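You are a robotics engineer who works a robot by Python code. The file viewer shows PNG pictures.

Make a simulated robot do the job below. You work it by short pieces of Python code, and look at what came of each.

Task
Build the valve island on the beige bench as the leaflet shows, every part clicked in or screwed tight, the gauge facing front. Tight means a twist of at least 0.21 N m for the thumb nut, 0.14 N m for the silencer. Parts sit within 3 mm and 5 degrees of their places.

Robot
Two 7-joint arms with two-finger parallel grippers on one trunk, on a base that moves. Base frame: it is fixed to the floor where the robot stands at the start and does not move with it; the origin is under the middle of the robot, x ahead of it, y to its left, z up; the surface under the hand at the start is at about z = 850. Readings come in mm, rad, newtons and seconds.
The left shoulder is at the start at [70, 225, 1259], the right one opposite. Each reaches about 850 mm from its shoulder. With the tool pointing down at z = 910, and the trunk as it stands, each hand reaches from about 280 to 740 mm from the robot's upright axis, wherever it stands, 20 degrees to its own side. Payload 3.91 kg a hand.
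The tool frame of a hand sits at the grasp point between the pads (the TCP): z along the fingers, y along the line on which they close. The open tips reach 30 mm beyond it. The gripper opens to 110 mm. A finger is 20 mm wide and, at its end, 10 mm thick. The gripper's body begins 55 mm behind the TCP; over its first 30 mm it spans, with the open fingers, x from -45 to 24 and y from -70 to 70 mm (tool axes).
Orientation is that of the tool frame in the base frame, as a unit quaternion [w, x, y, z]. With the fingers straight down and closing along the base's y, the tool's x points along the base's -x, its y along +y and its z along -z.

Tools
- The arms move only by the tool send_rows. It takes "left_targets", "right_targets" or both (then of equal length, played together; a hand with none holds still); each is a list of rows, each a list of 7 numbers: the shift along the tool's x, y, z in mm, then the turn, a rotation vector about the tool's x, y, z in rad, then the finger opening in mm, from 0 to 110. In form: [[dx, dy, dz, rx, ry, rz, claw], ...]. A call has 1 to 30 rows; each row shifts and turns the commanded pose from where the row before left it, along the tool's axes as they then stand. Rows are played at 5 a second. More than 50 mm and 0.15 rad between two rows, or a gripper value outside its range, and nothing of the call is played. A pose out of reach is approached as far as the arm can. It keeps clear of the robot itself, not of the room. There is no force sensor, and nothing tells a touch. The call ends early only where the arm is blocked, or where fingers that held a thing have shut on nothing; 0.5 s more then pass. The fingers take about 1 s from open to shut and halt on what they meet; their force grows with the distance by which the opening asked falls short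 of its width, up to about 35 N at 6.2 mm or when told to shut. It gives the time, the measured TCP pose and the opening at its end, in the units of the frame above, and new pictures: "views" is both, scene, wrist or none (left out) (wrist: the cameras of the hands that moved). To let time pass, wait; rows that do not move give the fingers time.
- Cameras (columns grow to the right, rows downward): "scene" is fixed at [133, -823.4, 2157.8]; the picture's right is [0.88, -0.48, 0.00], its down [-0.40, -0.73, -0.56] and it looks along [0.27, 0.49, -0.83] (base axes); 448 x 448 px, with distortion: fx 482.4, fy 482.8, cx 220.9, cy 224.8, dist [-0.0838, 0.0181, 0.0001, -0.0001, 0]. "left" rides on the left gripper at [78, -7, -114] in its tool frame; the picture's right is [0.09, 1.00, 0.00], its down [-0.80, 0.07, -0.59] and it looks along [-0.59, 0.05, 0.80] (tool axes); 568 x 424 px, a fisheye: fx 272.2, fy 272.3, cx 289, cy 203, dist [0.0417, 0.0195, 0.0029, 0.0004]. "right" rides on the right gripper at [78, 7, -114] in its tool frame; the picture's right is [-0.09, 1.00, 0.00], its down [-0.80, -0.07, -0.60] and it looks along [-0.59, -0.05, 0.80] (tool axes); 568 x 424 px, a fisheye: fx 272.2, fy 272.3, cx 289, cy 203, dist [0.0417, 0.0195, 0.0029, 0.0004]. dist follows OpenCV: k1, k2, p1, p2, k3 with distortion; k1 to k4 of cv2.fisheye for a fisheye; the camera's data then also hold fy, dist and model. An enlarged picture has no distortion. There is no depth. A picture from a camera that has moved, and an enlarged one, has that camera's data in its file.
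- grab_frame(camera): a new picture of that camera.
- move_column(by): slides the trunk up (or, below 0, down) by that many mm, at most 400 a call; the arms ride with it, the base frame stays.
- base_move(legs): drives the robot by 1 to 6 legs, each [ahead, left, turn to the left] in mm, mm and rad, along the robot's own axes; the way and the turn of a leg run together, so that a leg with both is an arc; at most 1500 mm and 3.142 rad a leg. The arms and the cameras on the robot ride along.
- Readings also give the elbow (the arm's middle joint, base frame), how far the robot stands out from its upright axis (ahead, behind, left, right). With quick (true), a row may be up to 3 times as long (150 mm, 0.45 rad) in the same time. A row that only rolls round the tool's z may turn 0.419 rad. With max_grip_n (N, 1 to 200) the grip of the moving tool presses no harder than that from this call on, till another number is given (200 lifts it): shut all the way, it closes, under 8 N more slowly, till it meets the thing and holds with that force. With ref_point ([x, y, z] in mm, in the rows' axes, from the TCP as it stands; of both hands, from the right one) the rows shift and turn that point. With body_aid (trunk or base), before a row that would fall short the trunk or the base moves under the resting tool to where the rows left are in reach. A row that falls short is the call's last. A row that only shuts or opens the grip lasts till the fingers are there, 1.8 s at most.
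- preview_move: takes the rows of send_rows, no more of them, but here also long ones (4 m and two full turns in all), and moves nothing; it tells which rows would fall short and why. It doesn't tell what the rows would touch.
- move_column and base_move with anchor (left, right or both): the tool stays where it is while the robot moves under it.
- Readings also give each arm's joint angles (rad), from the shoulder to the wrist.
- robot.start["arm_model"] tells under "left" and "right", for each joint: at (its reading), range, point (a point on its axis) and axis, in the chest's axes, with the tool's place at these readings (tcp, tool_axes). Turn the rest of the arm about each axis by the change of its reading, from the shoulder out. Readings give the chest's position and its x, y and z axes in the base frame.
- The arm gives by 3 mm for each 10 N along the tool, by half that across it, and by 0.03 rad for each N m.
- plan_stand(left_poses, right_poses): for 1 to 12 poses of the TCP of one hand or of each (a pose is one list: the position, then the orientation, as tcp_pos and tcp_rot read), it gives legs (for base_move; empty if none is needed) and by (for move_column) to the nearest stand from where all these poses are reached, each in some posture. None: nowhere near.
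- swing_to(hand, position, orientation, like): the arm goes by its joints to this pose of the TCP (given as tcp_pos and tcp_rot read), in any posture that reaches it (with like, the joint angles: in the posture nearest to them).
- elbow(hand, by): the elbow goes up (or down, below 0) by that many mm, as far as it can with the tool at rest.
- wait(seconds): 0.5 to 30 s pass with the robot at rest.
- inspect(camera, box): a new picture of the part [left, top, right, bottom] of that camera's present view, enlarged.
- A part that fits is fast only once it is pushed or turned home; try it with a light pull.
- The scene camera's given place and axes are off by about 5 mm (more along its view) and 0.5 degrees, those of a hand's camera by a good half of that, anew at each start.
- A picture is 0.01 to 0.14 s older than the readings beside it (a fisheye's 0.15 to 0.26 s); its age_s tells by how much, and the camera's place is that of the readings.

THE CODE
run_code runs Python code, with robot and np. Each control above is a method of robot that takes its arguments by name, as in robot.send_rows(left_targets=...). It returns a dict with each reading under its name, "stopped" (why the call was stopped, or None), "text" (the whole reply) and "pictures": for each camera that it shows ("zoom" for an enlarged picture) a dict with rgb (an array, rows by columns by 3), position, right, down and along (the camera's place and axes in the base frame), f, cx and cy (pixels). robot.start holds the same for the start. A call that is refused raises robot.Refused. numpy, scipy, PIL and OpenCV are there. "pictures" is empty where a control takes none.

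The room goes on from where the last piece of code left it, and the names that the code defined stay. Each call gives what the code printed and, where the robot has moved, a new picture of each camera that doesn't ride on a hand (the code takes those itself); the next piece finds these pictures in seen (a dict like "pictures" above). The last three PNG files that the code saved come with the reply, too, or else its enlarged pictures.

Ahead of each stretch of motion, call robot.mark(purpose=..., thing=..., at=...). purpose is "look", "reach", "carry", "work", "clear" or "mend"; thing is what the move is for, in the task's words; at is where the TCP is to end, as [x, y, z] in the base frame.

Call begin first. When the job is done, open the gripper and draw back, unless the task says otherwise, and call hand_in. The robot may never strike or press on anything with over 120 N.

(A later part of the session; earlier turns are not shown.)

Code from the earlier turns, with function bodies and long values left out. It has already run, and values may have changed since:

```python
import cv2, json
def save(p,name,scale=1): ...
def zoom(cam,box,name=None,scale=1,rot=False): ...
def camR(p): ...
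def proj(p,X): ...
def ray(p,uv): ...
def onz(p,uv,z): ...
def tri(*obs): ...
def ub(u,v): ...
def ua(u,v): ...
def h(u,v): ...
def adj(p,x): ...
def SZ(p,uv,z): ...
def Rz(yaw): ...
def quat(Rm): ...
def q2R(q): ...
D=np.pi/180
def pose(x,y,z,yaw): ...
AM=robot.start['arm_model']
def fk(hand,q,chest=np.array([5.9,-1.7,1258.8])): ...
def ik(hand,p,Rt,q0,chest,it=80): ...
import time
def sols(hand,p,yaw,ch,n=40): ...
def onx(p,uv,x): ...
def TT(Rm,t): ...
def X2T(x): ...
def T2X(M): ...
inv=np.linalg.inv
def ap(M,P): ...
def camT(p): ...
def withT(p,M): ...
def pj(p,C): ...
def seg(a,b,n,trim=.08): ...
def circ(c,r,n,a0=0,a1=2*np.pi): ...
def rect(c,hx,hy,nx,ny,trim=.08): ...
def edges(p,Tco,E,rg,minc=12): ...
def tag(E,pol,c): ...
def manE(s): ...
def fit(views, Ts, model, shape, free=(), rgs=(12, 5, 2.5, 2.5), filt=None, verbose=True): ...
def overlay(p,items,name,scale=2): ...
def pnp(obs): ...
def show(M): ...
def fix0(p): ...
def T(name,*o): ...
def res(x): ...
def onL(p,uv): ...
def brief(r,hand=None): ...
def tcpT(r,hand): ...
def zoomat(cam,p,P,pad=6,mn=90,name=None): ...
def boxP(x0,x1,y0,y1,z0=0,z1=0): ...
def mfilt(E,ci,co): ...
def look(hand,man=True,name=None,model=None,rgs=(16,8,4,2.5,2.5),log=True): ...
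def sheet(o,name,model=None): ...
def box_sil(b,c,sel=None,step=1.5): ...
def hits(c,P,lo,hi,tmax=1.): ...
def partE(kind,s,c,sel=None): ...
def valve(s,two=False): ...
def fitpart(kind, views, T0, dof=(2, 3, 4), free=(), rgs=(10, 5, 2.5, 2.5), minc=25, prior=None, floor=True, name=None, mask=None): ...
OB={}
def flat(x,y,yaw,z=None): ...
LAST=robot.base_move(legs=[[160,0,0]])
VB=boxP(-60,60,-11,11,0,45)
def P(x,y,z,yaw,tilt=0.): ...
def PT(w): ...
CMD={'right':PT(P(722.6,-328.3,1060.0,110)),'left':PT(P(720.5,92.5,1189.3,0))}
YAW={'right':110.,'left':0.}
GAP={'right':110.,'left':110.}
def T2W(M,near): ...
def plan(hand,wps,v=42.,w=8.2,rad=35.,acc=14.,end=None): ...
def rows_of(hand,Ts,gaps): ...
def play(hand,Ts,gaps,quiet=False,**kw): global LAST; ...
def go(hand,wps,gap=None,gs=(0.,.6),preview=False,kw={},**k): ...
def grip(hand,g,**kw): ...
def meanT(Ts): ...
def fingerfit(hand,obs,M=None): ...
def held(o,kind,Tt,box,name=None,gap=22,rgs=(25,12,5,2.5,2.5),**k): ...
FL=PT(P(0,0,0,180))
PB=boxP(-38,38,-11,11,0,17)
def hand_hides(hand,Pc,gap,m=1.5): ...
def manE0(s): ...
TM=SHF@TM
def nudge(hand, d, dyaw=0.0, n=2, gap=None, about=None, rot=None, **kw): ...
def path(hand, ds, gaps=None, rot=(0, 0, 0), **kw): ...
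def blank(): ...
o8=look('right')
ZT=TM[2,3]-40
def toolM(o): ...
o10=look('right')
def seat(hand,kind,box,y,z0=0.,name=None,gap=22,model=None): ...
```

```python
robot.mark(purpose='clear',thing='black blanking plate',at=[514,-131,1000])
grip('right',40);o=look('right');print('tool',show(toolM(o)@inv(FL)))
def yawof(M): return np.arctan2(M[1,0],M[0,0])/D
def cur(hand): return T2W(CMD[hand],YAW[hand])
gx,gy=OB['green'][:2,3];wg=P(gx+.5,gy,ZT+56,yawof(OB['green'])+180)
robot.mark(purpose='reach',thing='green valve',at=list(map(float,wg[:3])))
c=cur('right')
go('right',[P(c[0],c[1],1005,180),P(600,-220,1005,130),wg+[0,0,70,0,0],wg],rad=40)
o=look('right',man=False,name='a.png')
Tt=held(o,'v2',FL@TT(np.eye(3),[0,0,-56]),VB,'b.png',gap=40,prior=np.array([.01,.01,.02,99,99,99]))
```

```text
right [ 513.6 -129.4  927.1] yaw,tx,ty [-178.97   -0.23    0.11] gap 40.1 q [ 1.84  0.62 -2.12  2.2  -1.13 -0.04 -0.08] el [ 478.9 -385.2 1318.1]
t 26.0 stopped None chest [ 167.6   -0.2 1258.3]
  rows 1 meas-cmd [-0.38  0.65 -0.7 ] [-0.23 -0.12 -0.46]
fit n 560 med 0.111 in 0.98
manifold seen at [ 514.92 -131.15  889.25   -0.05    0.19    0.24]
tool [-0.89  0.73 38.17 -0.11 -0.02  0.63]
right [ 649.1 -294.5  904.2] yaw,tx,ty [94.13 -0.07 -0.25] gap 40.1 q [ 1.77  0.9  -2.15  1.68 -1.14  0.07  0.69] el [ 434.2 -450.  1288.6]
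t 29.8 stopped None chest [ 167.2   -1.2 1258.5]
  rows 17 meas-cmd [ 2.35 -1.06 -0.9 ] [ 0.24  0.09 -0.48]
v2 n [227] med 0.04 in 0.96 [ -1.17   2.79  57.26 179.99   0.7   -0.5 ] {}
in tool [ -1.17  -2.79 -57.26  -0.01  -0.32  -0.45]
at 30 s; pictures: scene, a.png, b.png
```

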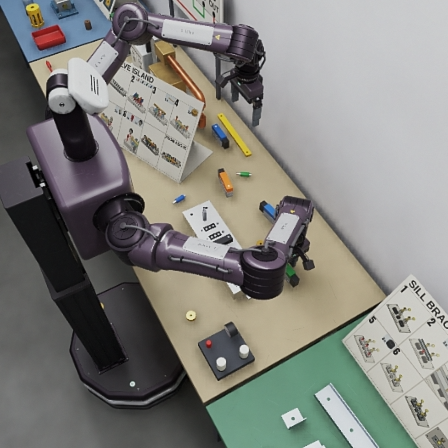

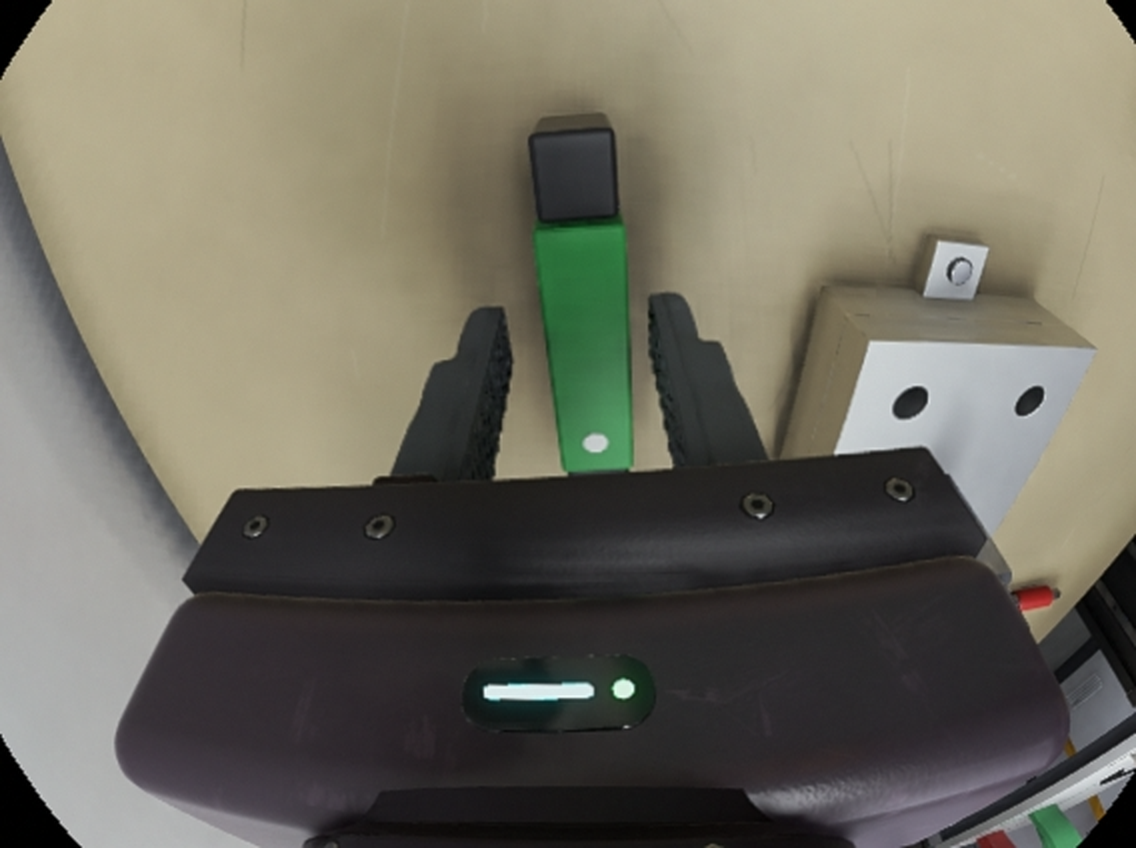

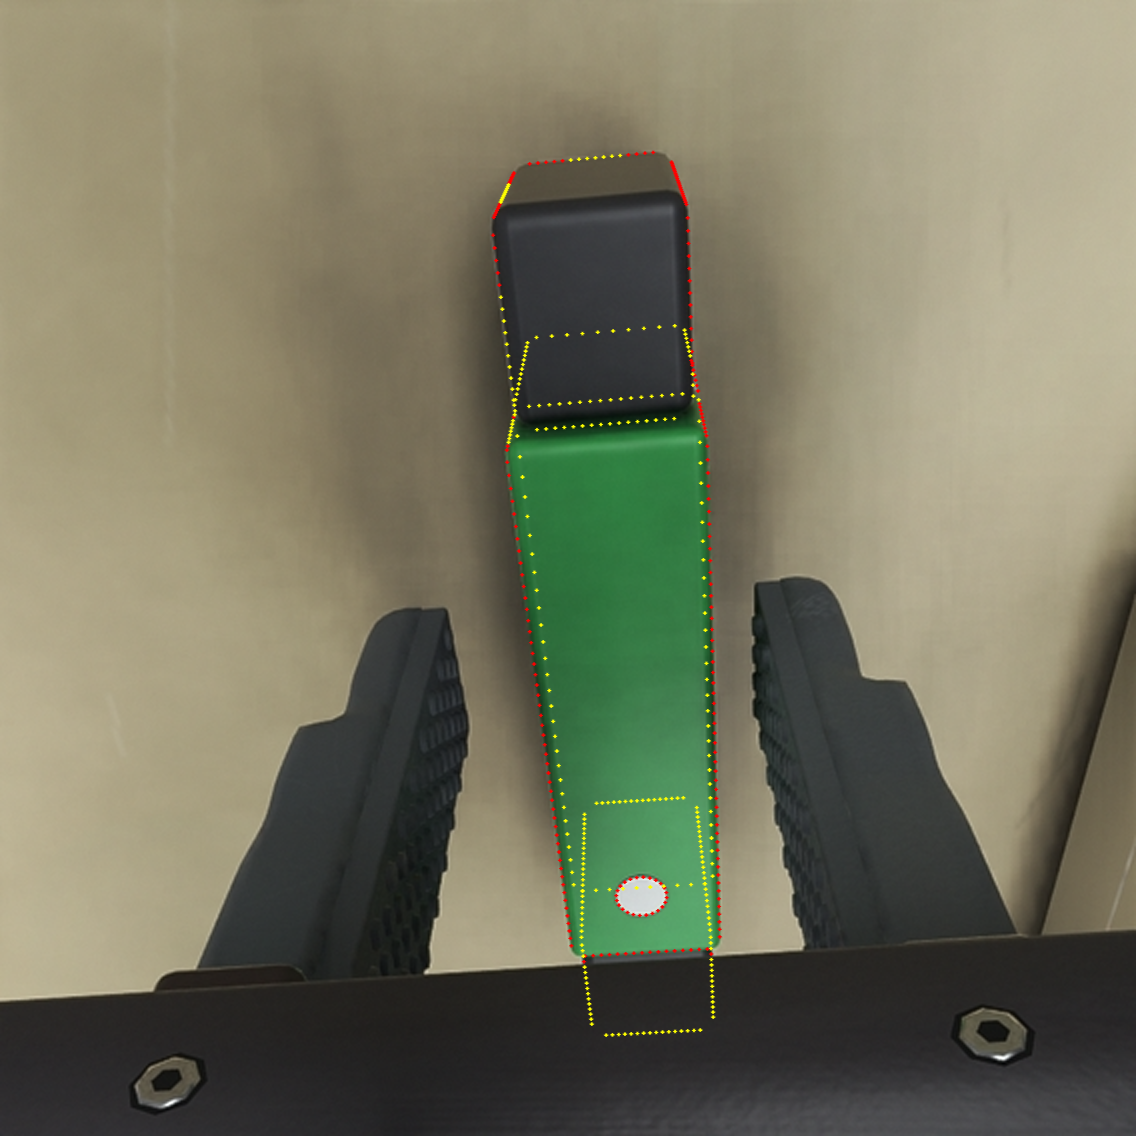

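```python
def toolmove(hand,ds,gaps,**kw):
    c=CMD[hand];return play(hand,[c@X2T(np.r_[np.array(d[3:],float)*D if len(d)>3 else [0,0,0],d[:3]]) for d in ds],gaps,**kw)
toolmove('right',[[-.5,2.3,0],[-.5,2.3,0]],[40,0])
def MW(x,y,z): return ap(TM,[x,y,z])
t=MW(0.3,36,57.3+12)
robot.mark(purpose='carry',thing='green valve',at=list(map(float,MW(0,36,57))))
c=cur('right')
go('right',[c+[0,0,100,0,0],P(610,-115,1005,168),P(t[0],t[1],1000,180.27),P(*t,180.27)],rad=40)
o=look('right',name='a.png')
Tt=held(o,'v2',FL@TT(np.eye(3),[-.7,0,-57.3]),VB,'b.png',prior=np.array([.01,.02,.02,99,99,99]));print('tool',show(toolM(o)@inv(FL)))
```

```text
right [ 645.5 -294.   905.2] yaw,tx,ty [94.13 -0.08 -0.08] gap 21.5 q [ 1.78  0.9  -2.15  1.69 -1.15  0.07  0.7 ] el [ 430.  -450.2 1288.9]
t 30.9 stopped None chest [ 167.3   -1.1 1258.5]
  rows 2 meas-cmd [ 1.08 -0.91  0.1 ] [ 0.08  0.08 -0.48]
right [513.3 -97.4 957.5] yaw,tx,ty [-179.31    0.23    0.23] gap 21.5 q [ 1.91  0.52 -2.06  2.2  -1.15  0.06  0.04] el [ 489.4 -357.4 1341.1]
t 34.8 stopped None chest [ 167.7   -0.3 1259.1]
  rows 17 meas-cmd [-0.73 -2.6  -0.9 ] [ 0.23 -0.23 -0.42]
fit n 570 med 0.113 in 0.95
manifold seen at [ 511.67 -132.33  890.1     0.      0.03    0.29]
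v2 n [175] med 0.03 in 0.96 [ -0.6    0.03  56.19 179.87   0.62  -0.68] {}
in tool [ -0.6   -0.03 -56.19  -0.13  -0.43  -0.39]
part in manifold [ 0.84 34.05 12.55 -0.04 -0.36 -0.1 ]
tool [ 1.51 34.01 68.74  0.08  0.07  0.29]
at 35 s; pictures: scene, a.png, b.png
```

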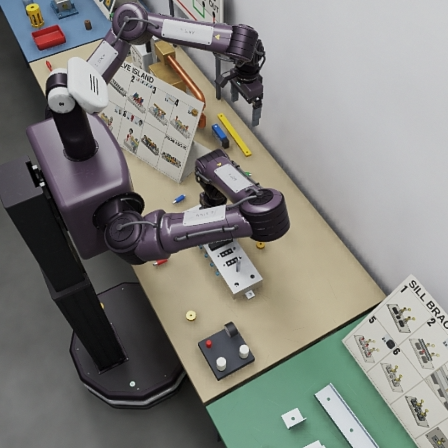

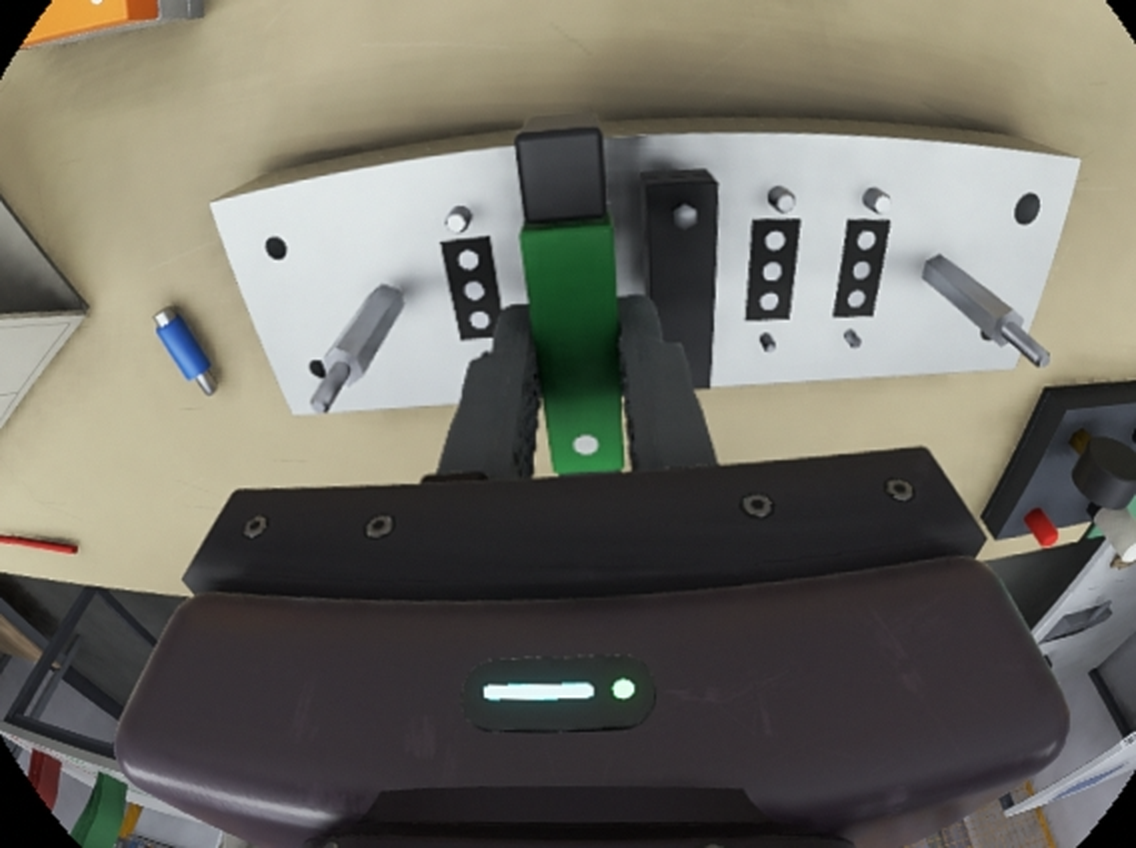

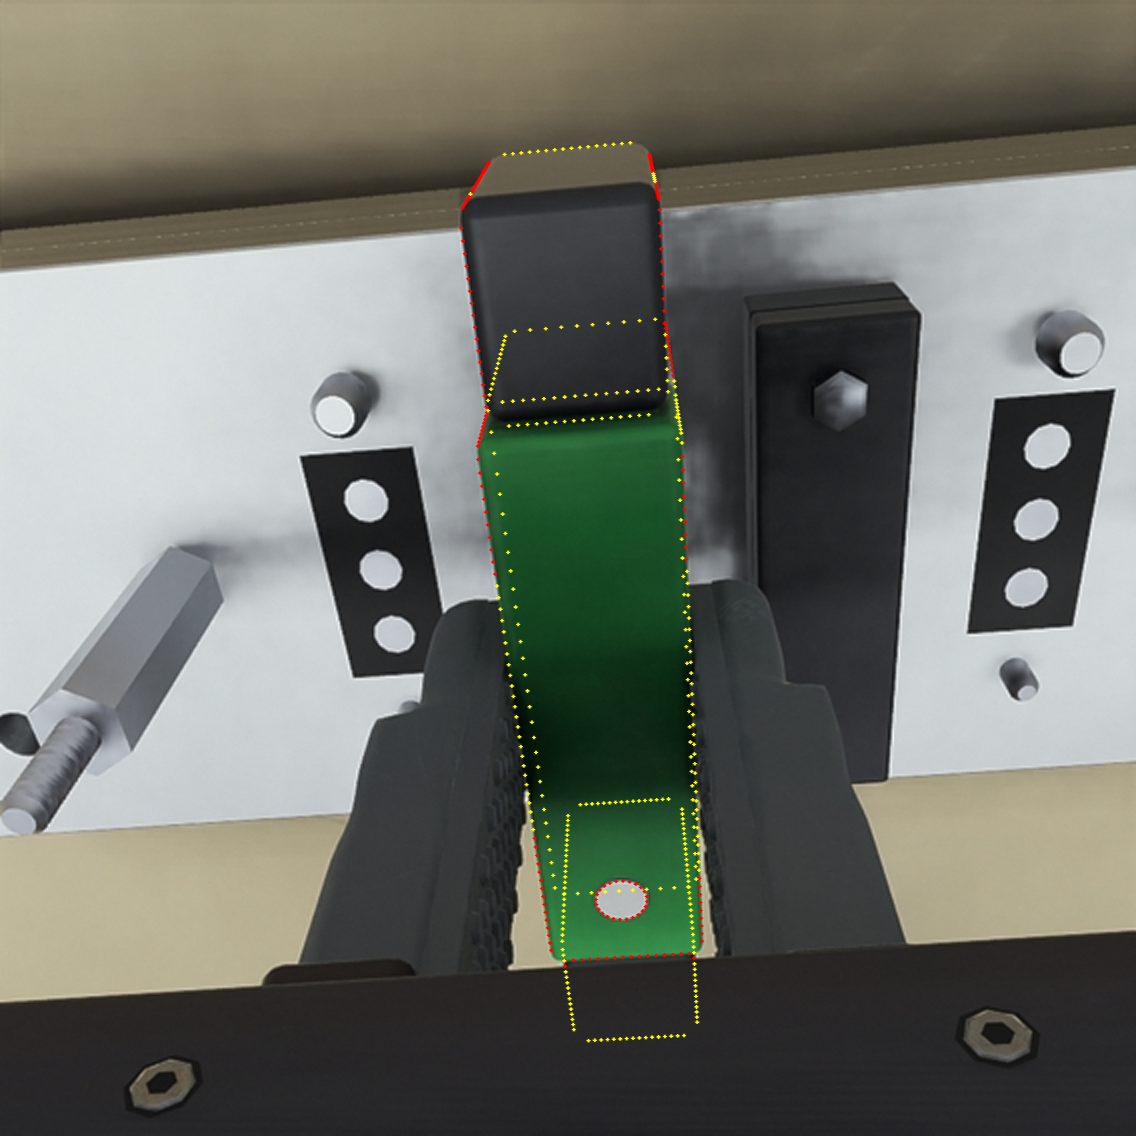

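```python
def level(o,kind,gap=22,free=()):
    Cm=inv(o['Tcm']);T0=flat(*o['Tmo'][:2,3],yawof(o['Tmo']),o['Tmo'][2,3])
    Tl,_=fitpart(kind,[(o['zp'],Cm,o['hand'],gap)],T0,dof=(2,3,4,5),rgs=(4,2.5,2.5),floor=False,minc=12,free=free);return o['Tcm']@Tl
Tco=level(o,'v2');level(o,'v2',free=('hy','cy'))
def where(hand,Tco,name='a.png',model=None):
    o=look(hand,model=model);o['Tmo']=inv(o['Tcm'])@Tco;print('part',show(o['Tmo']),'tool',show(toolM(o)@inv(FL)),'tool-cmd',ap(TM,toolM(o)[:3,3])-CMD[hand][:3,3]);o['cmd']=CMD[hand].copy()
    if name: save(o['p'],name)
    return o
path('right',[[-.6,1.6,-2],[-.6,1.6,-4.5]])
o=where('right',Tco)
```

```text
v2 n [208] med 0.17 in 0.92 [ 0.71 34.07 12.54  0.    0.   -0.11] {}
v2 n [205] med 0.12 in 0.9 [ 0.67 34.07 12.46  0.    0.   -0.1 ] {'hy': 10.93, 'cy': 9.87}
right [514.1 -94.2 954.2] yaw,tx,ty [-179.43    0.11    0.12] gap 21.5 q [ 1.9   0.51 -2.06  2.19 -1.14  0.05  0.04] el [ 494.9 -353.6 1336.8]
t 35.4 stopped None chest [ 168.2   -0.2 1259.1]
  rows 2 meas-cmd [ 0.68 -1.    0.3 ] [ 0.11 -0.11 -0.3 ]
fit n 572 med 0.137 in 0.94
manifold seen at [ 512.95 -131.25  886.83   -0.05    0.11    0.32]
part [ 0.07 36.44 10.33  0.11 -0.1  -0.14] tool [ 0.77 36.27 66.54  0.19 -0.03  0.26] tool-cmd [ 1.08 -1.32  1.74]
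at 35 s; pictures: scene, a.png
```

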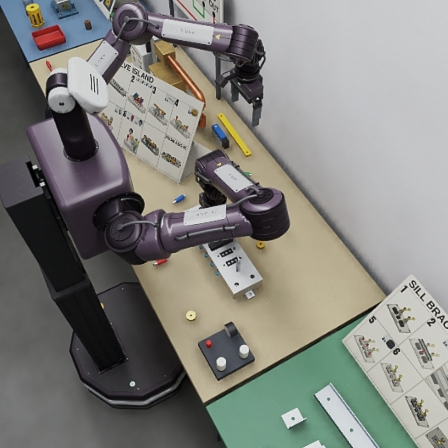

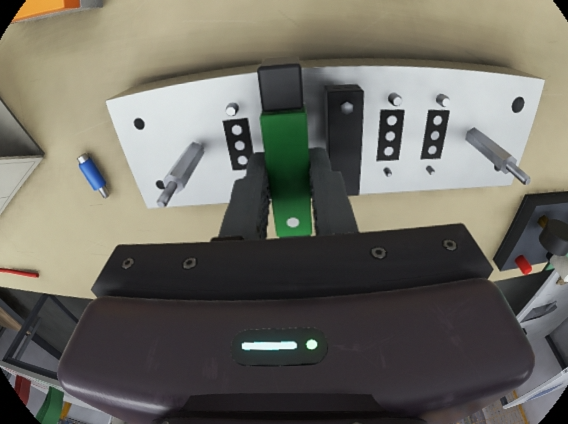

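```python
robot.mark(purpose='work',thing='green valve',at=list(map(float,MW(0,36,56))))
path('right',[[0,-.5,-3],[0,-.5,-6],[0,-.5,-9],[0,-.5,-12]])
o=where('right',Tco)
if o['Tmo'][2,3]<3:
    path('right',[[0,0,-2.5],[0,0,-4.5]])
    o=seat('right','v2',VB,36)
```

```text
right [513.6 -94.6 945.7] yaw,tx,ty [-179.43    0.12   -0.23] gap 21.5 q [ 1.88  0.51 -2.07  2.18 -1.13  0.02  0.03] el [ 493.  -353.9 1330.8]
t 36.4 stopped None chest [ 167.2   -0.2 1259.2]
  rows 4 meas-cmd [ 0.17 -0.9   3.8 ] [ 0.11  0.23 -0.3 ]
fit n 569 med 0.132 in 0.95
manifold seen at [ 514.34 -130.92  885.83   -0.22    0.23    0.39]
part [ 0.3  36.33  3.43  0.2  -0.43 -0.15] tool [ 0.67 36.07 59.64  0.29 -0.36  0.25] tool-cmd [ 0.98 -1.02  6.84]
at 36 s; pictures: scene, a.png
```

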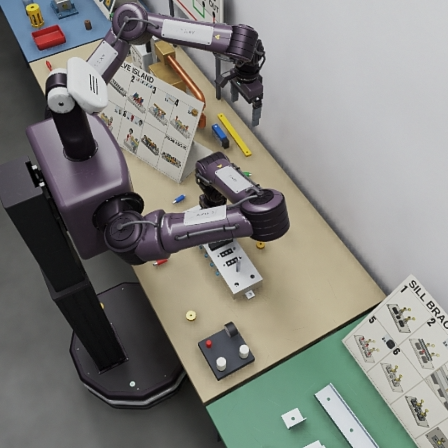

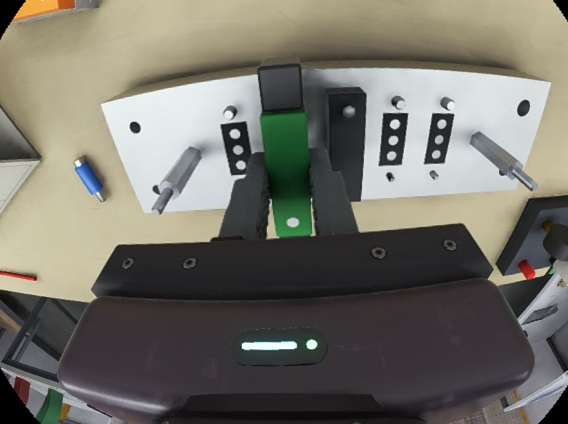

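```python
path('right',[[0,0,-2.5],[0,0,-4.5]])
o=seat('right','v2',VB,36)
```

```text
right [513.6 -94.5 945.7] yaw,tx,ty [-179.43    0.12   -0.23] gap 21.5 q [ 1.88  0.5  -2.07  2.17 -1.13  0.02  0.03] el [ 494.7 -354.1 1331.6]
t 37.0 stopped None chest [ 164.3    0.3 1258.1]
  rows 2 meas-cmd [ 0.17 -0.8   8.3 ] [ 0.11  0.23 -0.3 ]
fit n 567 med 0.134 in 0.95
manifold seen at [ 514.32 -131.    889.04   -0.14    0.13    0.4 ]
tool [ 0.79 36.33 56.37  0.12 -0.26  0.24]
v2 n [160] med 0.19 in 0.91 [ 0.23 36.42  0.19  0.    0.   -0.13] {}
at 37 s; pictures: scene, a.png
```

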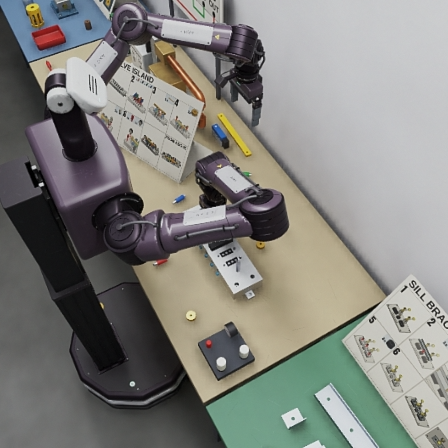

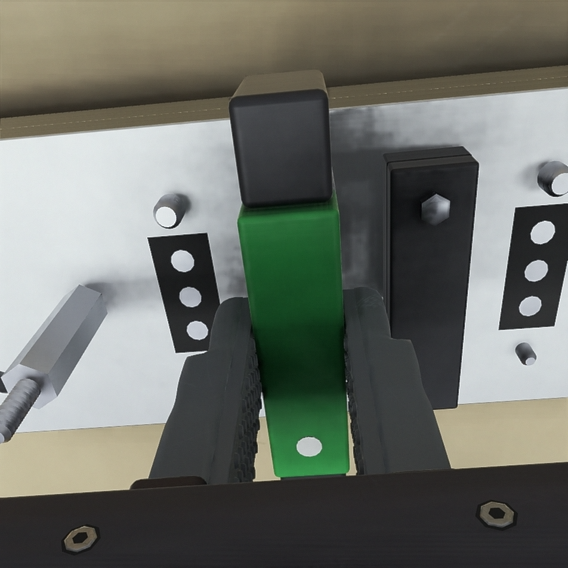

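```python
path('right',[[0,0,5],[0,0,9],[0,0,10.7]])
p=robot.grab_frame(camera='right');print(p['text'],p['pictures']['right']['age_s'])
time.sleep(.35)
p=robot.grab_frame(camera='right');print(p['text'],p['pictures']['right']['age_s'])
o=seat('right','v2',VB,36)
print(robot.preview_move(right_targets=[[0,0,0,0,0,0,0]]).get('time_s'))
```

```text
right [513.6 -94.6 945.7] yaw,tx,ty [-179.43    0.12   -0.23] gap 21.5 q [ 1.88  0.51 -2.07  2.18 -1.14  0.02  0.04] el [ 496.  -353.1 1331.2]
t 37.8 stopped None chest [ 169.2    0.7 1258.9]
  rows 3 meas-cmd [ 0.17 -0.9  -2.4 ] [ 0.11  0.23 -0.3 ]
taken 0.225
taken 0.225
fit n 566 med 0.127 in 0.95
manifold seen at [ 514.3  -131.03  888.91   -0.06    0.14    0.4 ]
tool [ 0.8  36.3  56.37  0.15 -0.26  0.23]
v2 n [156] med 0.19 in 0.93 [ 0.23 36.4   0.2   0.    0.   -0.13] {}
None
at 38 s; pictures: scene, a.png
```

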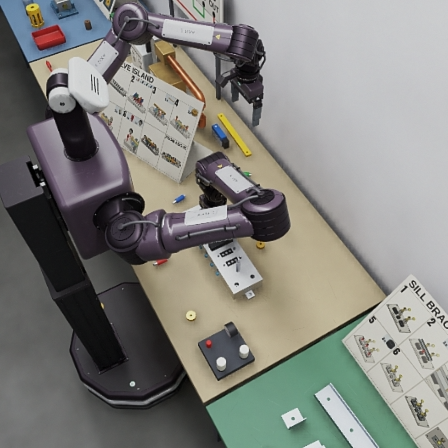

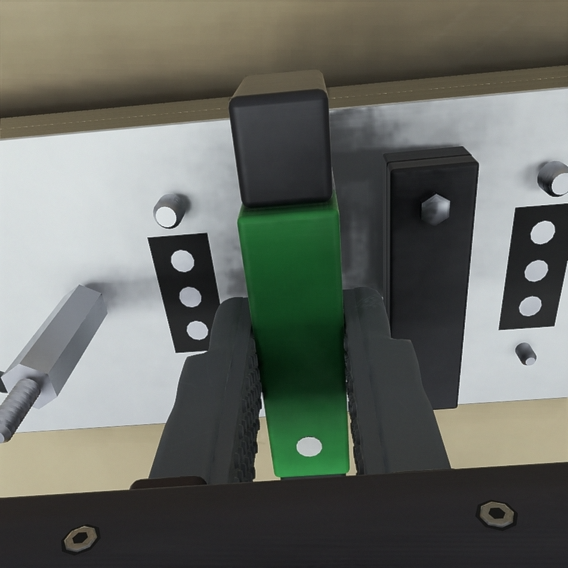

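```python
_look=look
def look(hand,*a,**k):
    time.sleep(.35);return _look(hand,*a,**k)
robot.mark(purpose='clear',thing='green valve',at=[514,-95,1000])
grip('right',38)
gx,gy=OB['blue2'][:2,3];wg=P(gx,gy,ZT+56,yawof(OB['blue2'])+180)
robot.mark(purpose='reach',thing='blue valve',at=list(map(float,wg[:3])))
c=cur('right')
go('right',[P(c[0],c[1],1000,180),P(620,-105,995,225),wg+[0,0,65,0,0],wg],rad=35)
o=look('right',man=False)
VB1=boxP(-38,60,-11,11,0,46)
Tt=held(o,'v1',FL@TT(np.eye(3),[0,0,-56]),VB1,gap=38,prior=np.array([.01,.01,.02,99,99,99]));save(o['zp'],'a.png')
```

```text
right [514.3 -94.5 948.5] yaw,tx,ty [-179.43   -0.11   -0.  ] gap 37.6 q [ 1.88  0.51 -2.07  2.18 -1.14  0.03  0.04] el [ 494.1 -353.8 1332.7]
t 39.0 stopped None chest [ 169.    -1.2 1259.6]
  rows 1 meas-cmd [ 0.87 -0.8   0.4 ] [-0.11 -0.   -0.3 ]
right [ 720.8 -110.2  904.2] yaw,tx,ty [-80.59  -0.07  -0.09] gap 37.6 q [ 1.75  0.27 -2.19  1.32 -1.04  0.29 -2.23] el [ 526.7 -288.3 1301. ]
t 42.9 stopped None chest [ 168.7   -1.5 1259.9]
  rows 18 meas-cmd [-0.08  0.92 -0.9 ] [-0.07 -0.09 -0.52]
v1 n [207] med 0.04 in 0.92 [ -2.37   0.03  55.86 179.81   0.78  -0.64] {}
in tool [ -2.37  -0.03 -55.86  -0.19  -0.41  -0.5 ]
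at 43 s; pictures: scene, a.png
```

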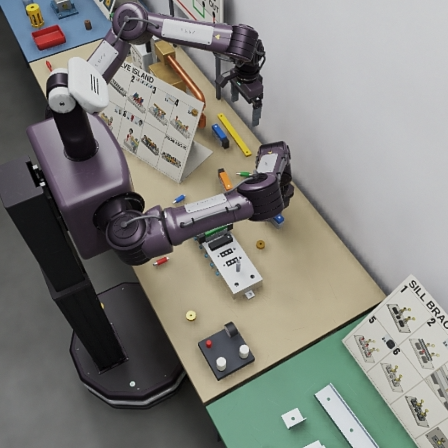

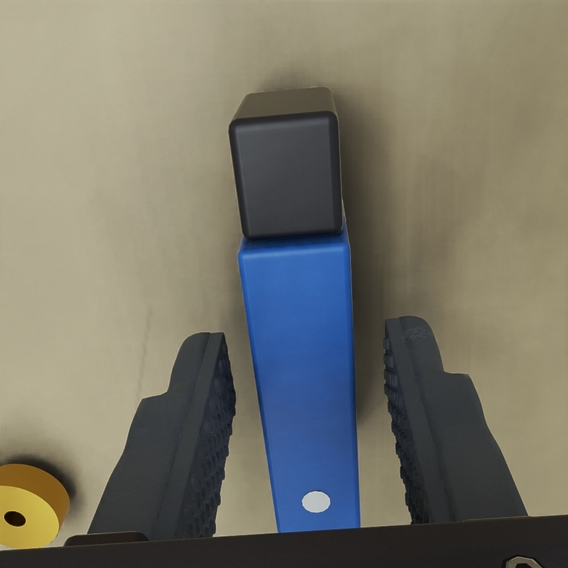

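```python
toolmove('right',[[-2,0,0],[-2,0,0]],[38,0])
t=MW(-.3,-72+.6,56+11)
robot.mark(purpose='carry',thing='blue valve',at=list(map(float,MW(0,-72,56))))
c=cur('right')
go('right',[c+[0,0,100,0,0],P(610,-180,1025,195),P(t[0],t[1],1020,180.4),P(*t,180.4)],rad=35)
o=look('right',name='a.png')
Tt=held(o,'v1',FL@TT(np.eye(3),[-.5,0,-56]),VB1,prior=np.array([.01,.02,.02,99,99,99]));print('tool',show(toolM(o)@inv(FL)));Tco=level(o,'v1')
```

```text
right [ 720.8 -111.4  902.9] yaw,tx,ty [-80.59  -0.07  -0.09] gap 21.7 q [ 1.75  0.27 -2.19  1.32 -1.04  0.29 -2.23] el [ 521.8 -288.3 1295.4]
t 44.0 stopped None chest [ 168.8   -1.4 1260. ]
  rows 2 meas-cmd [-0.39  1.7  -2.2 ] [-0.07 -0.09 -0.52]
right [ 513.8 -202.2  953.4] yaw,tx,ty [-179.08   -0.23   -0.  ] gap 21.7 q [ 1.96  0.92 -2.16  2.28 -1.21 -0.01 -0.29] el [ 416.8 -451.8 1321.8]
t 48.4 stopped None chest [ 167.8   -1.1 1258. ]
  rows 19 meas-cmd [-0.14  0.   -2.7 ] [-0.23 -0.   -0.52]
fit n 302 med 0.147 in 0.95
manifold seen at [ 514.75 -129.34  889.41   -0.26   -0.26    0.21]
v1 n [180] med 0.02 in 0.97 [  0.49   0.01  53.83 179.94   0.41  -0.41] {}
in tool [  0.49  -0.01 -53.83  -0.06  -0.26  -0.26]
part in manifold [ -0.07 -72.13  10.9   -0.11  -0.01   0.34]
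tool [ -0.32 -72.09  64.73  -0.05   0.26   0.6 ]
v1 n [204] med 0.29 in 0.94 [ -0.04 -72.06  10.94   0.     0.     0.3 ] {}
at 48 s; pictures: scene, a.png
```

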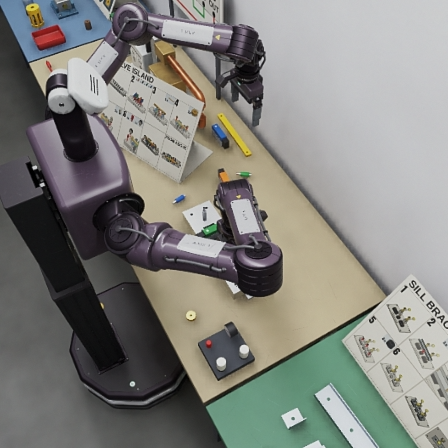

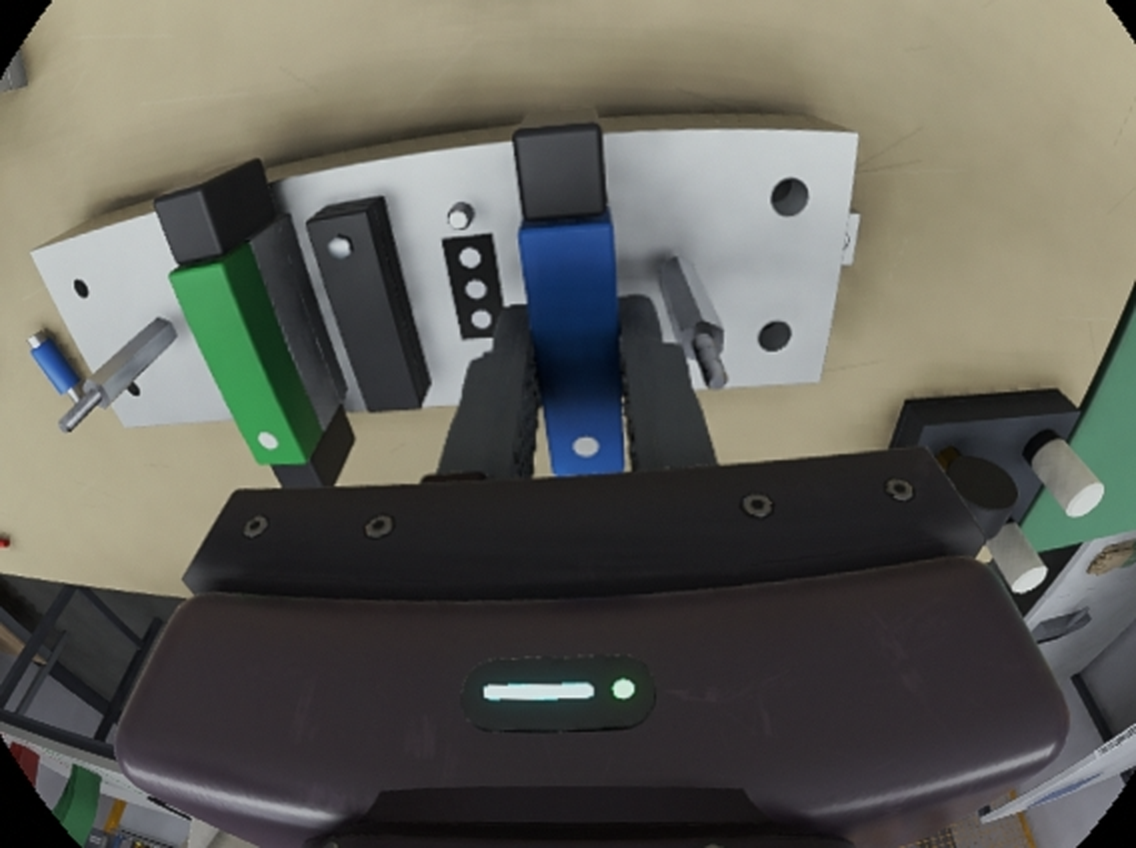

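```python
def press(hand,o,Tco,kind,box,y,over=7.,pull=2.6,model=None,k=.8):
    Tmo=inv(o['Tcm'])@Tco;e=np.array([0,y])-Tmo[:2,3];e*=k
    zs=ap(TM,toolM(o)[:3,3])[2]-Tmo[2,3]+.2;dz=zs-over-CMD[hand][2,3];n=int(np.ceil(-dz/3.2))
    path(hand,[[e[0],e[1],dz*(i+.6)/(n-.4)] for i in range(n)],rot=(0,0,-yawof(Tmo)*k))
    o2=where(hand,Tco,model=model)
    if o2['Tmo'][2,3]<.8:
        path(hand,[[0,0,over*.6],[0,0,over+pull*.4],[0,0,over+pull]])
        return seat(hand,kind,box,y,model=model)
    return o2
robot.mark(purpose='work',thing='blue valve',at=list(map(float,MW(0,-72,54))))
o=press('right',o,Tco,'v1',VB1,-72)
```

```text
right [ 513.9 -202.6  944.6] yaw,tx,ty [-179.54    0.      0.  ] gap 21.7 q [ 1.92  0.91 -2.17  2.26 -1.19 -0.03 -0.3 ] el [ 422.7 -452.3 1313.7]
t 50.0 stopped None chest [ 164.4    0.2 1257.5]
  rows 7 meas-cmd [-0.07 -0.45  8.51] [ 0.   0.  -0.3]
fit n 295 med 0.135 in 0.95
manifold seen at [ 514.53 -131.48  888.48   -0.05    0.1     0.35]
part [  0.34 -71.82   0.33  -0.08  -0.37  -0.17] tool [ -0.28 -71.77  54.12  -0.12  -0.11   0.13] tool-cmd [-0.01 -0.41  7.13]
right [ 513.9 -202.8  944.6] yaw,tx,ty [-179.54    0.11    0.12] gap 21.7 q [ 1.93  0.92 -2.17  2.27 -1.2  -0.03 -0.3 ] el [ 422.7 -451.6 1315.7]
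t 50.7 stopped None chest [ 167.7   -0.1 1256.9]
  rows 3 meas-cmd [-0.07 -0.65 -1.09] [ 0.11 -0.11 -0.3 ]
fit n 302 med 0.122 in 0.95
manifold seen at [ 512.84 -131.34  889.16    0.11    0.19    0.36]
tool [ -0.28 -71.87  54.19  -0.03  -0.11   0.13]
v1 n [181] med 0.25 in 0.96 [  0.24 -71.85   0.38   0.     0.    -0.14] {}
at 51 s; pictures: scene, a.png
```

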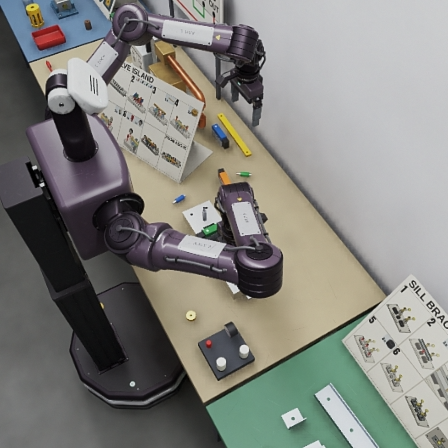

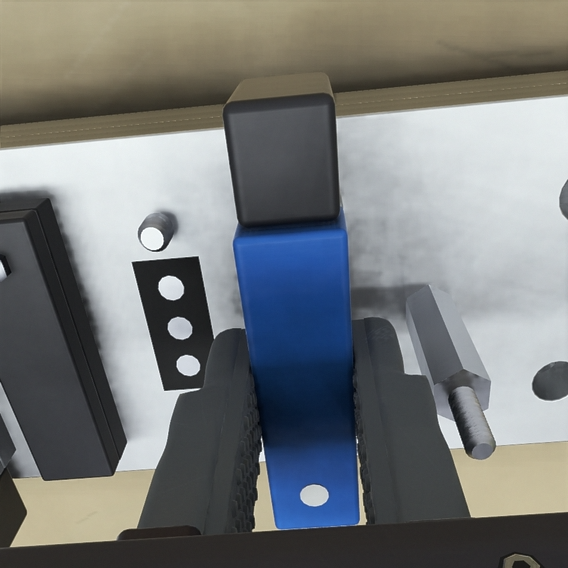

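```python
def gaps_for(hand,n,gap,gs):
    g0=GAP[hand];g1=g0 if gap is None else gap
    f=np.clip(((np.arange(n)+1)/n-gs[0])/(gs[1]-gs[0]),0,1);gaps=g0+(g1-g0)*f
    return list(np.where(f>0,g1,g0) if abs(g1-g0)<30 else np.where(abs(gaps-g1)<4,g1,gaps))
def go2(specs):
    global LAST
    pl={}
    for hand,(wps,gap,gs) in specs.items():
        Ts,yaw=plan(hand,wps);pl[hand]=[Ts,gaps_for(hand,len(Ts),gap,gs),yaw]
    n=max(len(v[0]) for v in pl.values());assert n<=30;kw={}
    for hand,v in pl.items():
        v[1]=v[1]+[v[1][-1]]*(n-len(v[0]));v[0]=v[0]+[v[0][-1]]*(n-len(v[0]));kw[hand+'_targets']=rows_of(hand,v[0],v[1])
    LAST=robot.send_rows(**kw)
    for hand,v in pl.items(): CMD[hand]=v[0][-1];GAP[hand]=v[1][-1];YAW[hand]=v[2];print(hand,'meas-cmd',np.array(LAST[hand+'_tcp_pos'])-CMD[hand][:3,3])
    brief(LAST)
    if LAST['stopped']: raise RuntimeError(LAST['text'])
robot.mark(purpose='clear',thing='blue valve',at=[470,-390,1050])
grip('right',27)
gx,gy=OB['orange'][:2,3];wg=P(gx,gy,ZT+56,yawof(OB['orange'])-180);c=cur('right')
robot.mark(purpose='reach',thing='orange valve',at=list(map(float,wg[:3])))
go2({'right':([P(c[0],c[1],1030,180),P(470,-390,1050,180)],50,(.5,.6)),'left':([wg+[0,0,75,0,0],wg],40,(0,.6))})
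o=look('left',man=False,name='a.png')
Tt=held(o,'v1',FL@TT(np.eye(3),[0,0,-56]),VB1,gap=40,prior=np.array([.01,.01,.02,99,99,99]))
zf40=zoom('left',[220,120,360,260],'b.png',2)
orr=look('right',name='c.png')
```

```text
right [ 515.5 -203.1  946.3] yaw,tx,ty [-179.54    0.11    0.12] gap 26.6 q [ 1.93  0.92 -2.17  2.27 -1.2  -0.03 -0.3 ] el [ 419.6 -453.4 1315.2]
t 51.9 stopped None chest [ 168.2   -0.4 1257.3]
  rows 1 meas-cmd [ 1.53 -0.95  0.61] [ 0.11 -0.11 -0.3 ]
right meas-cmd [ 20.9  84.1 -10.2]
left meas-cmd [ 37.9    7.62 193.2 ]
left [ 688.9   87.5 1098.3] yaw,tx,ty [-43.9   0.    0. ] gap 62.0 q [ 2.26  0.24 -2.25  1.56 -1.1   0.67  2.05] el [ 464.3  284.4 1435.4]
right [ 490.9 -305.9 1039.8] yaw,tx,ty [-179.43   -0.      0.23] gap 50.4 q [ 2.67  1.31 -2.56  2.38 -1.47  0.23 -0.62] el [ 292.7 -509.3 1331.3]
t 54.5 stopped None chest [ 167.5   -1.7 1257.8]
v1 n [21] med 0.01 in 0.98 [ -1.88  -1.06  48.03 179.91  -3.89  -0.01] {}
in tool [ -1.88   1.06 -48.03  -0.05  -0.01   2.48]
fit n 347 med 0.188 in 0.95
manifold seen at [ 512.43 -130.93  889.98   -0.05    0.25    0.33]
at 55 s; pictures: scene, a.png, b.png, c.png
```

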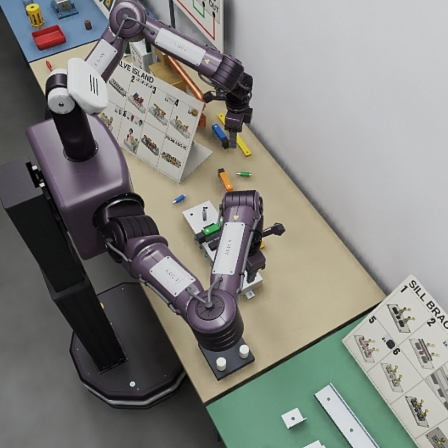

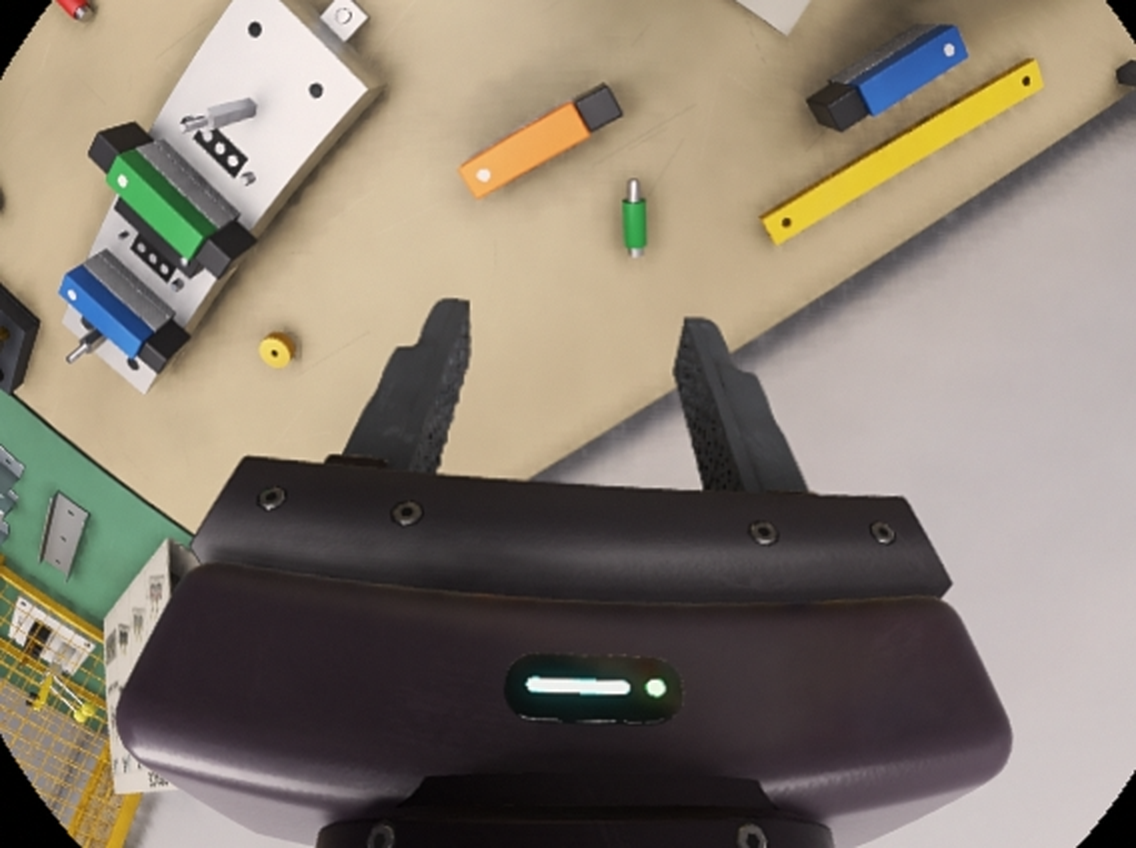

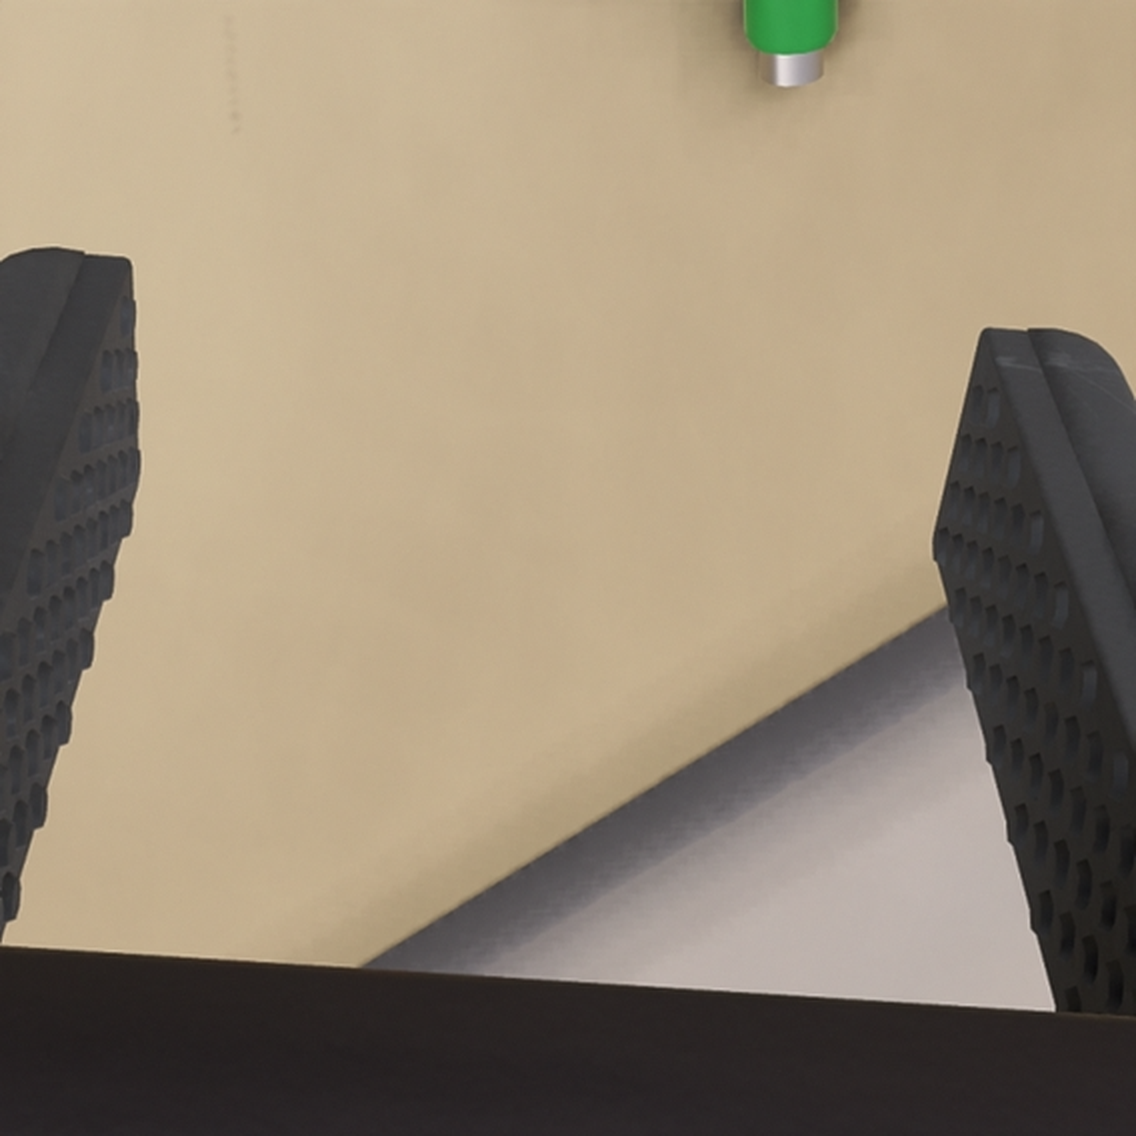

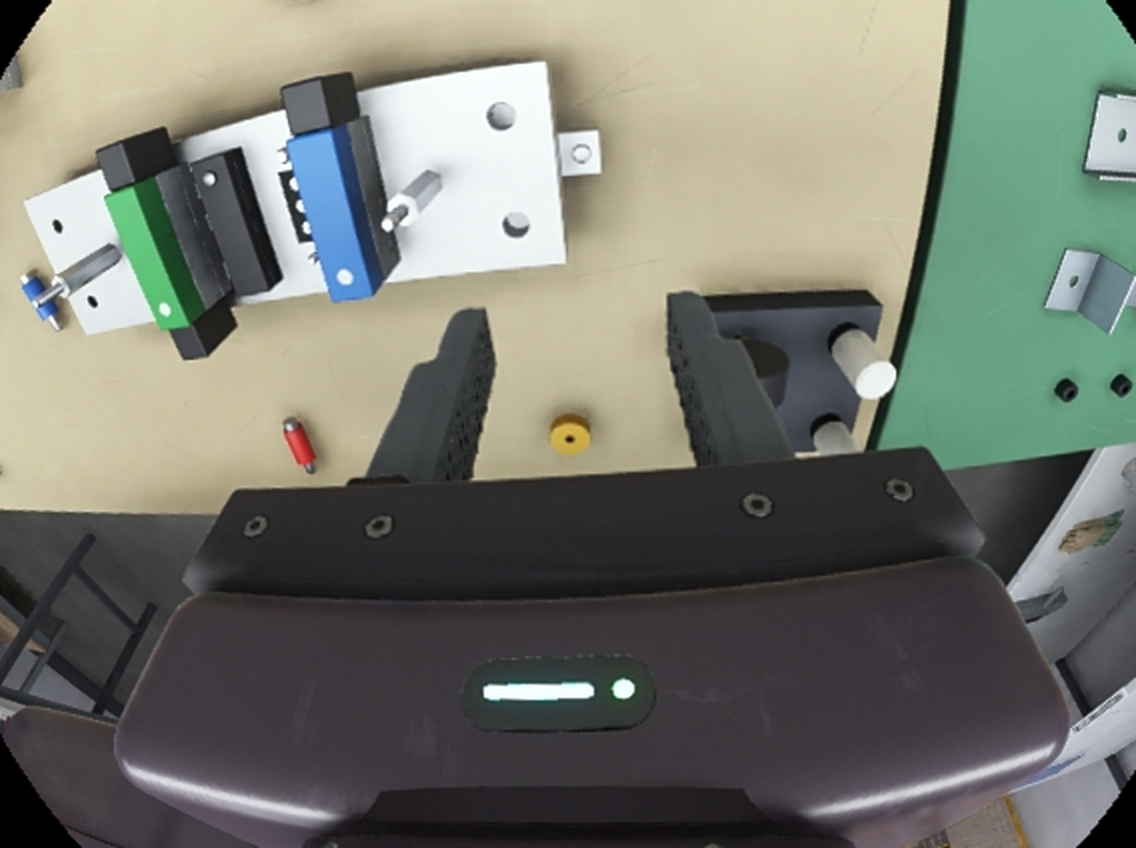

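```python
print(LAST['text']);print([k for k in LAST])
def margin(hand,q):
    rg=np.array(AM[hand]['range']);return np.minimum(q-rg[:,0],rg[:,1]-q)[:6].min()
def ikj3(hand,M,j3,q0,ch):
    q=np.array(q0,float);q[2]=j3
    for _ in range(40):
        pp,RR,pts,ax=fk(hand,q,ch);e=np.r_[(M[:3,3]-pp)/300,cv2.Rodrigues(M[:3,:3]@RR.T)[0][:,0]]
        if np.linalg.norm(e)<1e-4:return q
        J=np.vstack([np.cross(ax,pp-pts).T/300,ax.T]);J[:,2]=0
        dq=J.T@np.linalg.solve(J@J.T+1e-4*np.eye(6),e);q+=dq*min(1,.3/abs(dq).max())
    return None
def best(hand,w,ch):
    b=(-9,None)
    for j3 in(-2.5,-2.35,-2.2,-2.05,-1.9,-1.7,-1.5):
        q0=[2,.6,j3,1.8,-1.1,.2,((180-w[3])*D if hand=='right' else (w[3]+180)*D)-.3]
        q=ikj3(hand,PT(w),j3,q0,ch)
        if q is not None and margin(hand,q)>b[0]:b=(margin(hand,q),q)
    return b
CH=np.array(LAST['chest position'])+[5,0,-5]
for z in(990,1040):
    print('z',z)
    for y in(-300,-350,-400,-450):print(y,[round(best('right',P(x,y,z,180),CH)[0],2) for x in(450,500,550,600,650,700)])
```

```text
time_s: 54.5
left_tcp_pos: [688.9, 87.5, 1098.3]
left_tcp_rot: [0.0, 0.374, 0.928, 0.0]
left_finger_gap: 62.0
left_joint angles: [2.264, 0.244, -2.25, 1.56, -1.096, 0.672, 2.047]
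left_elbow: [464.3, 284.4, 1435.4]
right_tcp_pos: [490.9, -305.9, 1039.8]
right_tcp_rot: [0.0, 1.0, 0.005, -0.002]
right_finger_gap: 50.4
right_joint angles: [2.665, 1.306, -2.555, 2.379, -1.468, 0.229, -0.621]
right_elbow: [292.7, -509.3, 1331.3]
right hand out of reach, approached as far as the arm can: row 7 (row 7: joint 3, 5 at its end (1 is at the shoulder); short by 31.0 mm and 0.0 rad)
left joints allow a turn about the tool's z of: [5.236, -1.047]
right joints allow a turn about the tool's z of: [3.491, -2.269]
trunk travel left (down, up): [-754.0, 186.0]
robot x, y, heading: [164.4, 1.2, 0.0]
stands out: [583.0, 265.0, 356.0, 588.0]
chest position: [167.5, -1.7, 1257.8]
chest axes: [[1.0, 0.0034, -0.0037], [-0.0034, 1.0, 0.0012], [0.0037, -0.0011, 1.0]]
['stopped', 'text', 'time_s', 'left_tcp_pos', 'left_tcp_rot', 'left_finger_gap', 'left_joint angles', 'left_elbow', 'right_tcp_pos', 'right_tcp_rot', 'right_finger_gap', 'right_joint angles', 'right_elbow', 'right hand out of reach, approached as far as the arm can', "left joints allow a turn about the tool's z of", "right joints allow a turn about the tool's z of", 'trunk travel left (down, up)', 'robot x, y, heading', 'stands out', 'chest position', 'chest axes', 'pictures']
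z 990
-300 [np.float64(-0.04), np.float64(0.07), np.float64(0.16), np.float64(0.22), np.float64(0.22), np.float64(0.22)]
-350 [np.float64(-0.1), np.float64(-0.04), np.float64(0.07), np.float64(0.17), np.float64(0.22), np.float64(0.22)]
-400 [np.float64(-0.09), np.float64(-0.1), np.float64(0.03), np.float64(0.11), np.float64(0.19), np.float64(0.22)]
-450 [np.float64(-0.08), np.float64(-0.1), np.float64(-0.03), np.float64(0.07), np.float64(0.16), np.float64(0.21)]
z 1040
-300 [np.float64(-0.15), np.float64(0.02), np.float64(0.07), np.float64(0.15), np.float64(0.21), np.float64(0.22)]
-350 [np.float64(-0.27), np.float64(-0.16), np.float64(0.02), np.float64(0.07), np.float64(0.14), np.float64(0.19)]
-400 [np.float64(-0.29), np.float64(-0.27), np.float64(-0.09), np.float64(0.06), np.float64(0.08), np.float64(0.14)]
-450 [np.float64(-0.3), np.float64(-0.28), np.float64(-0.17), np.float64(0.0), np.float64(0.07), np.float64(0.1)]
at 55 s; pictures: none, as the robot has not moved
```

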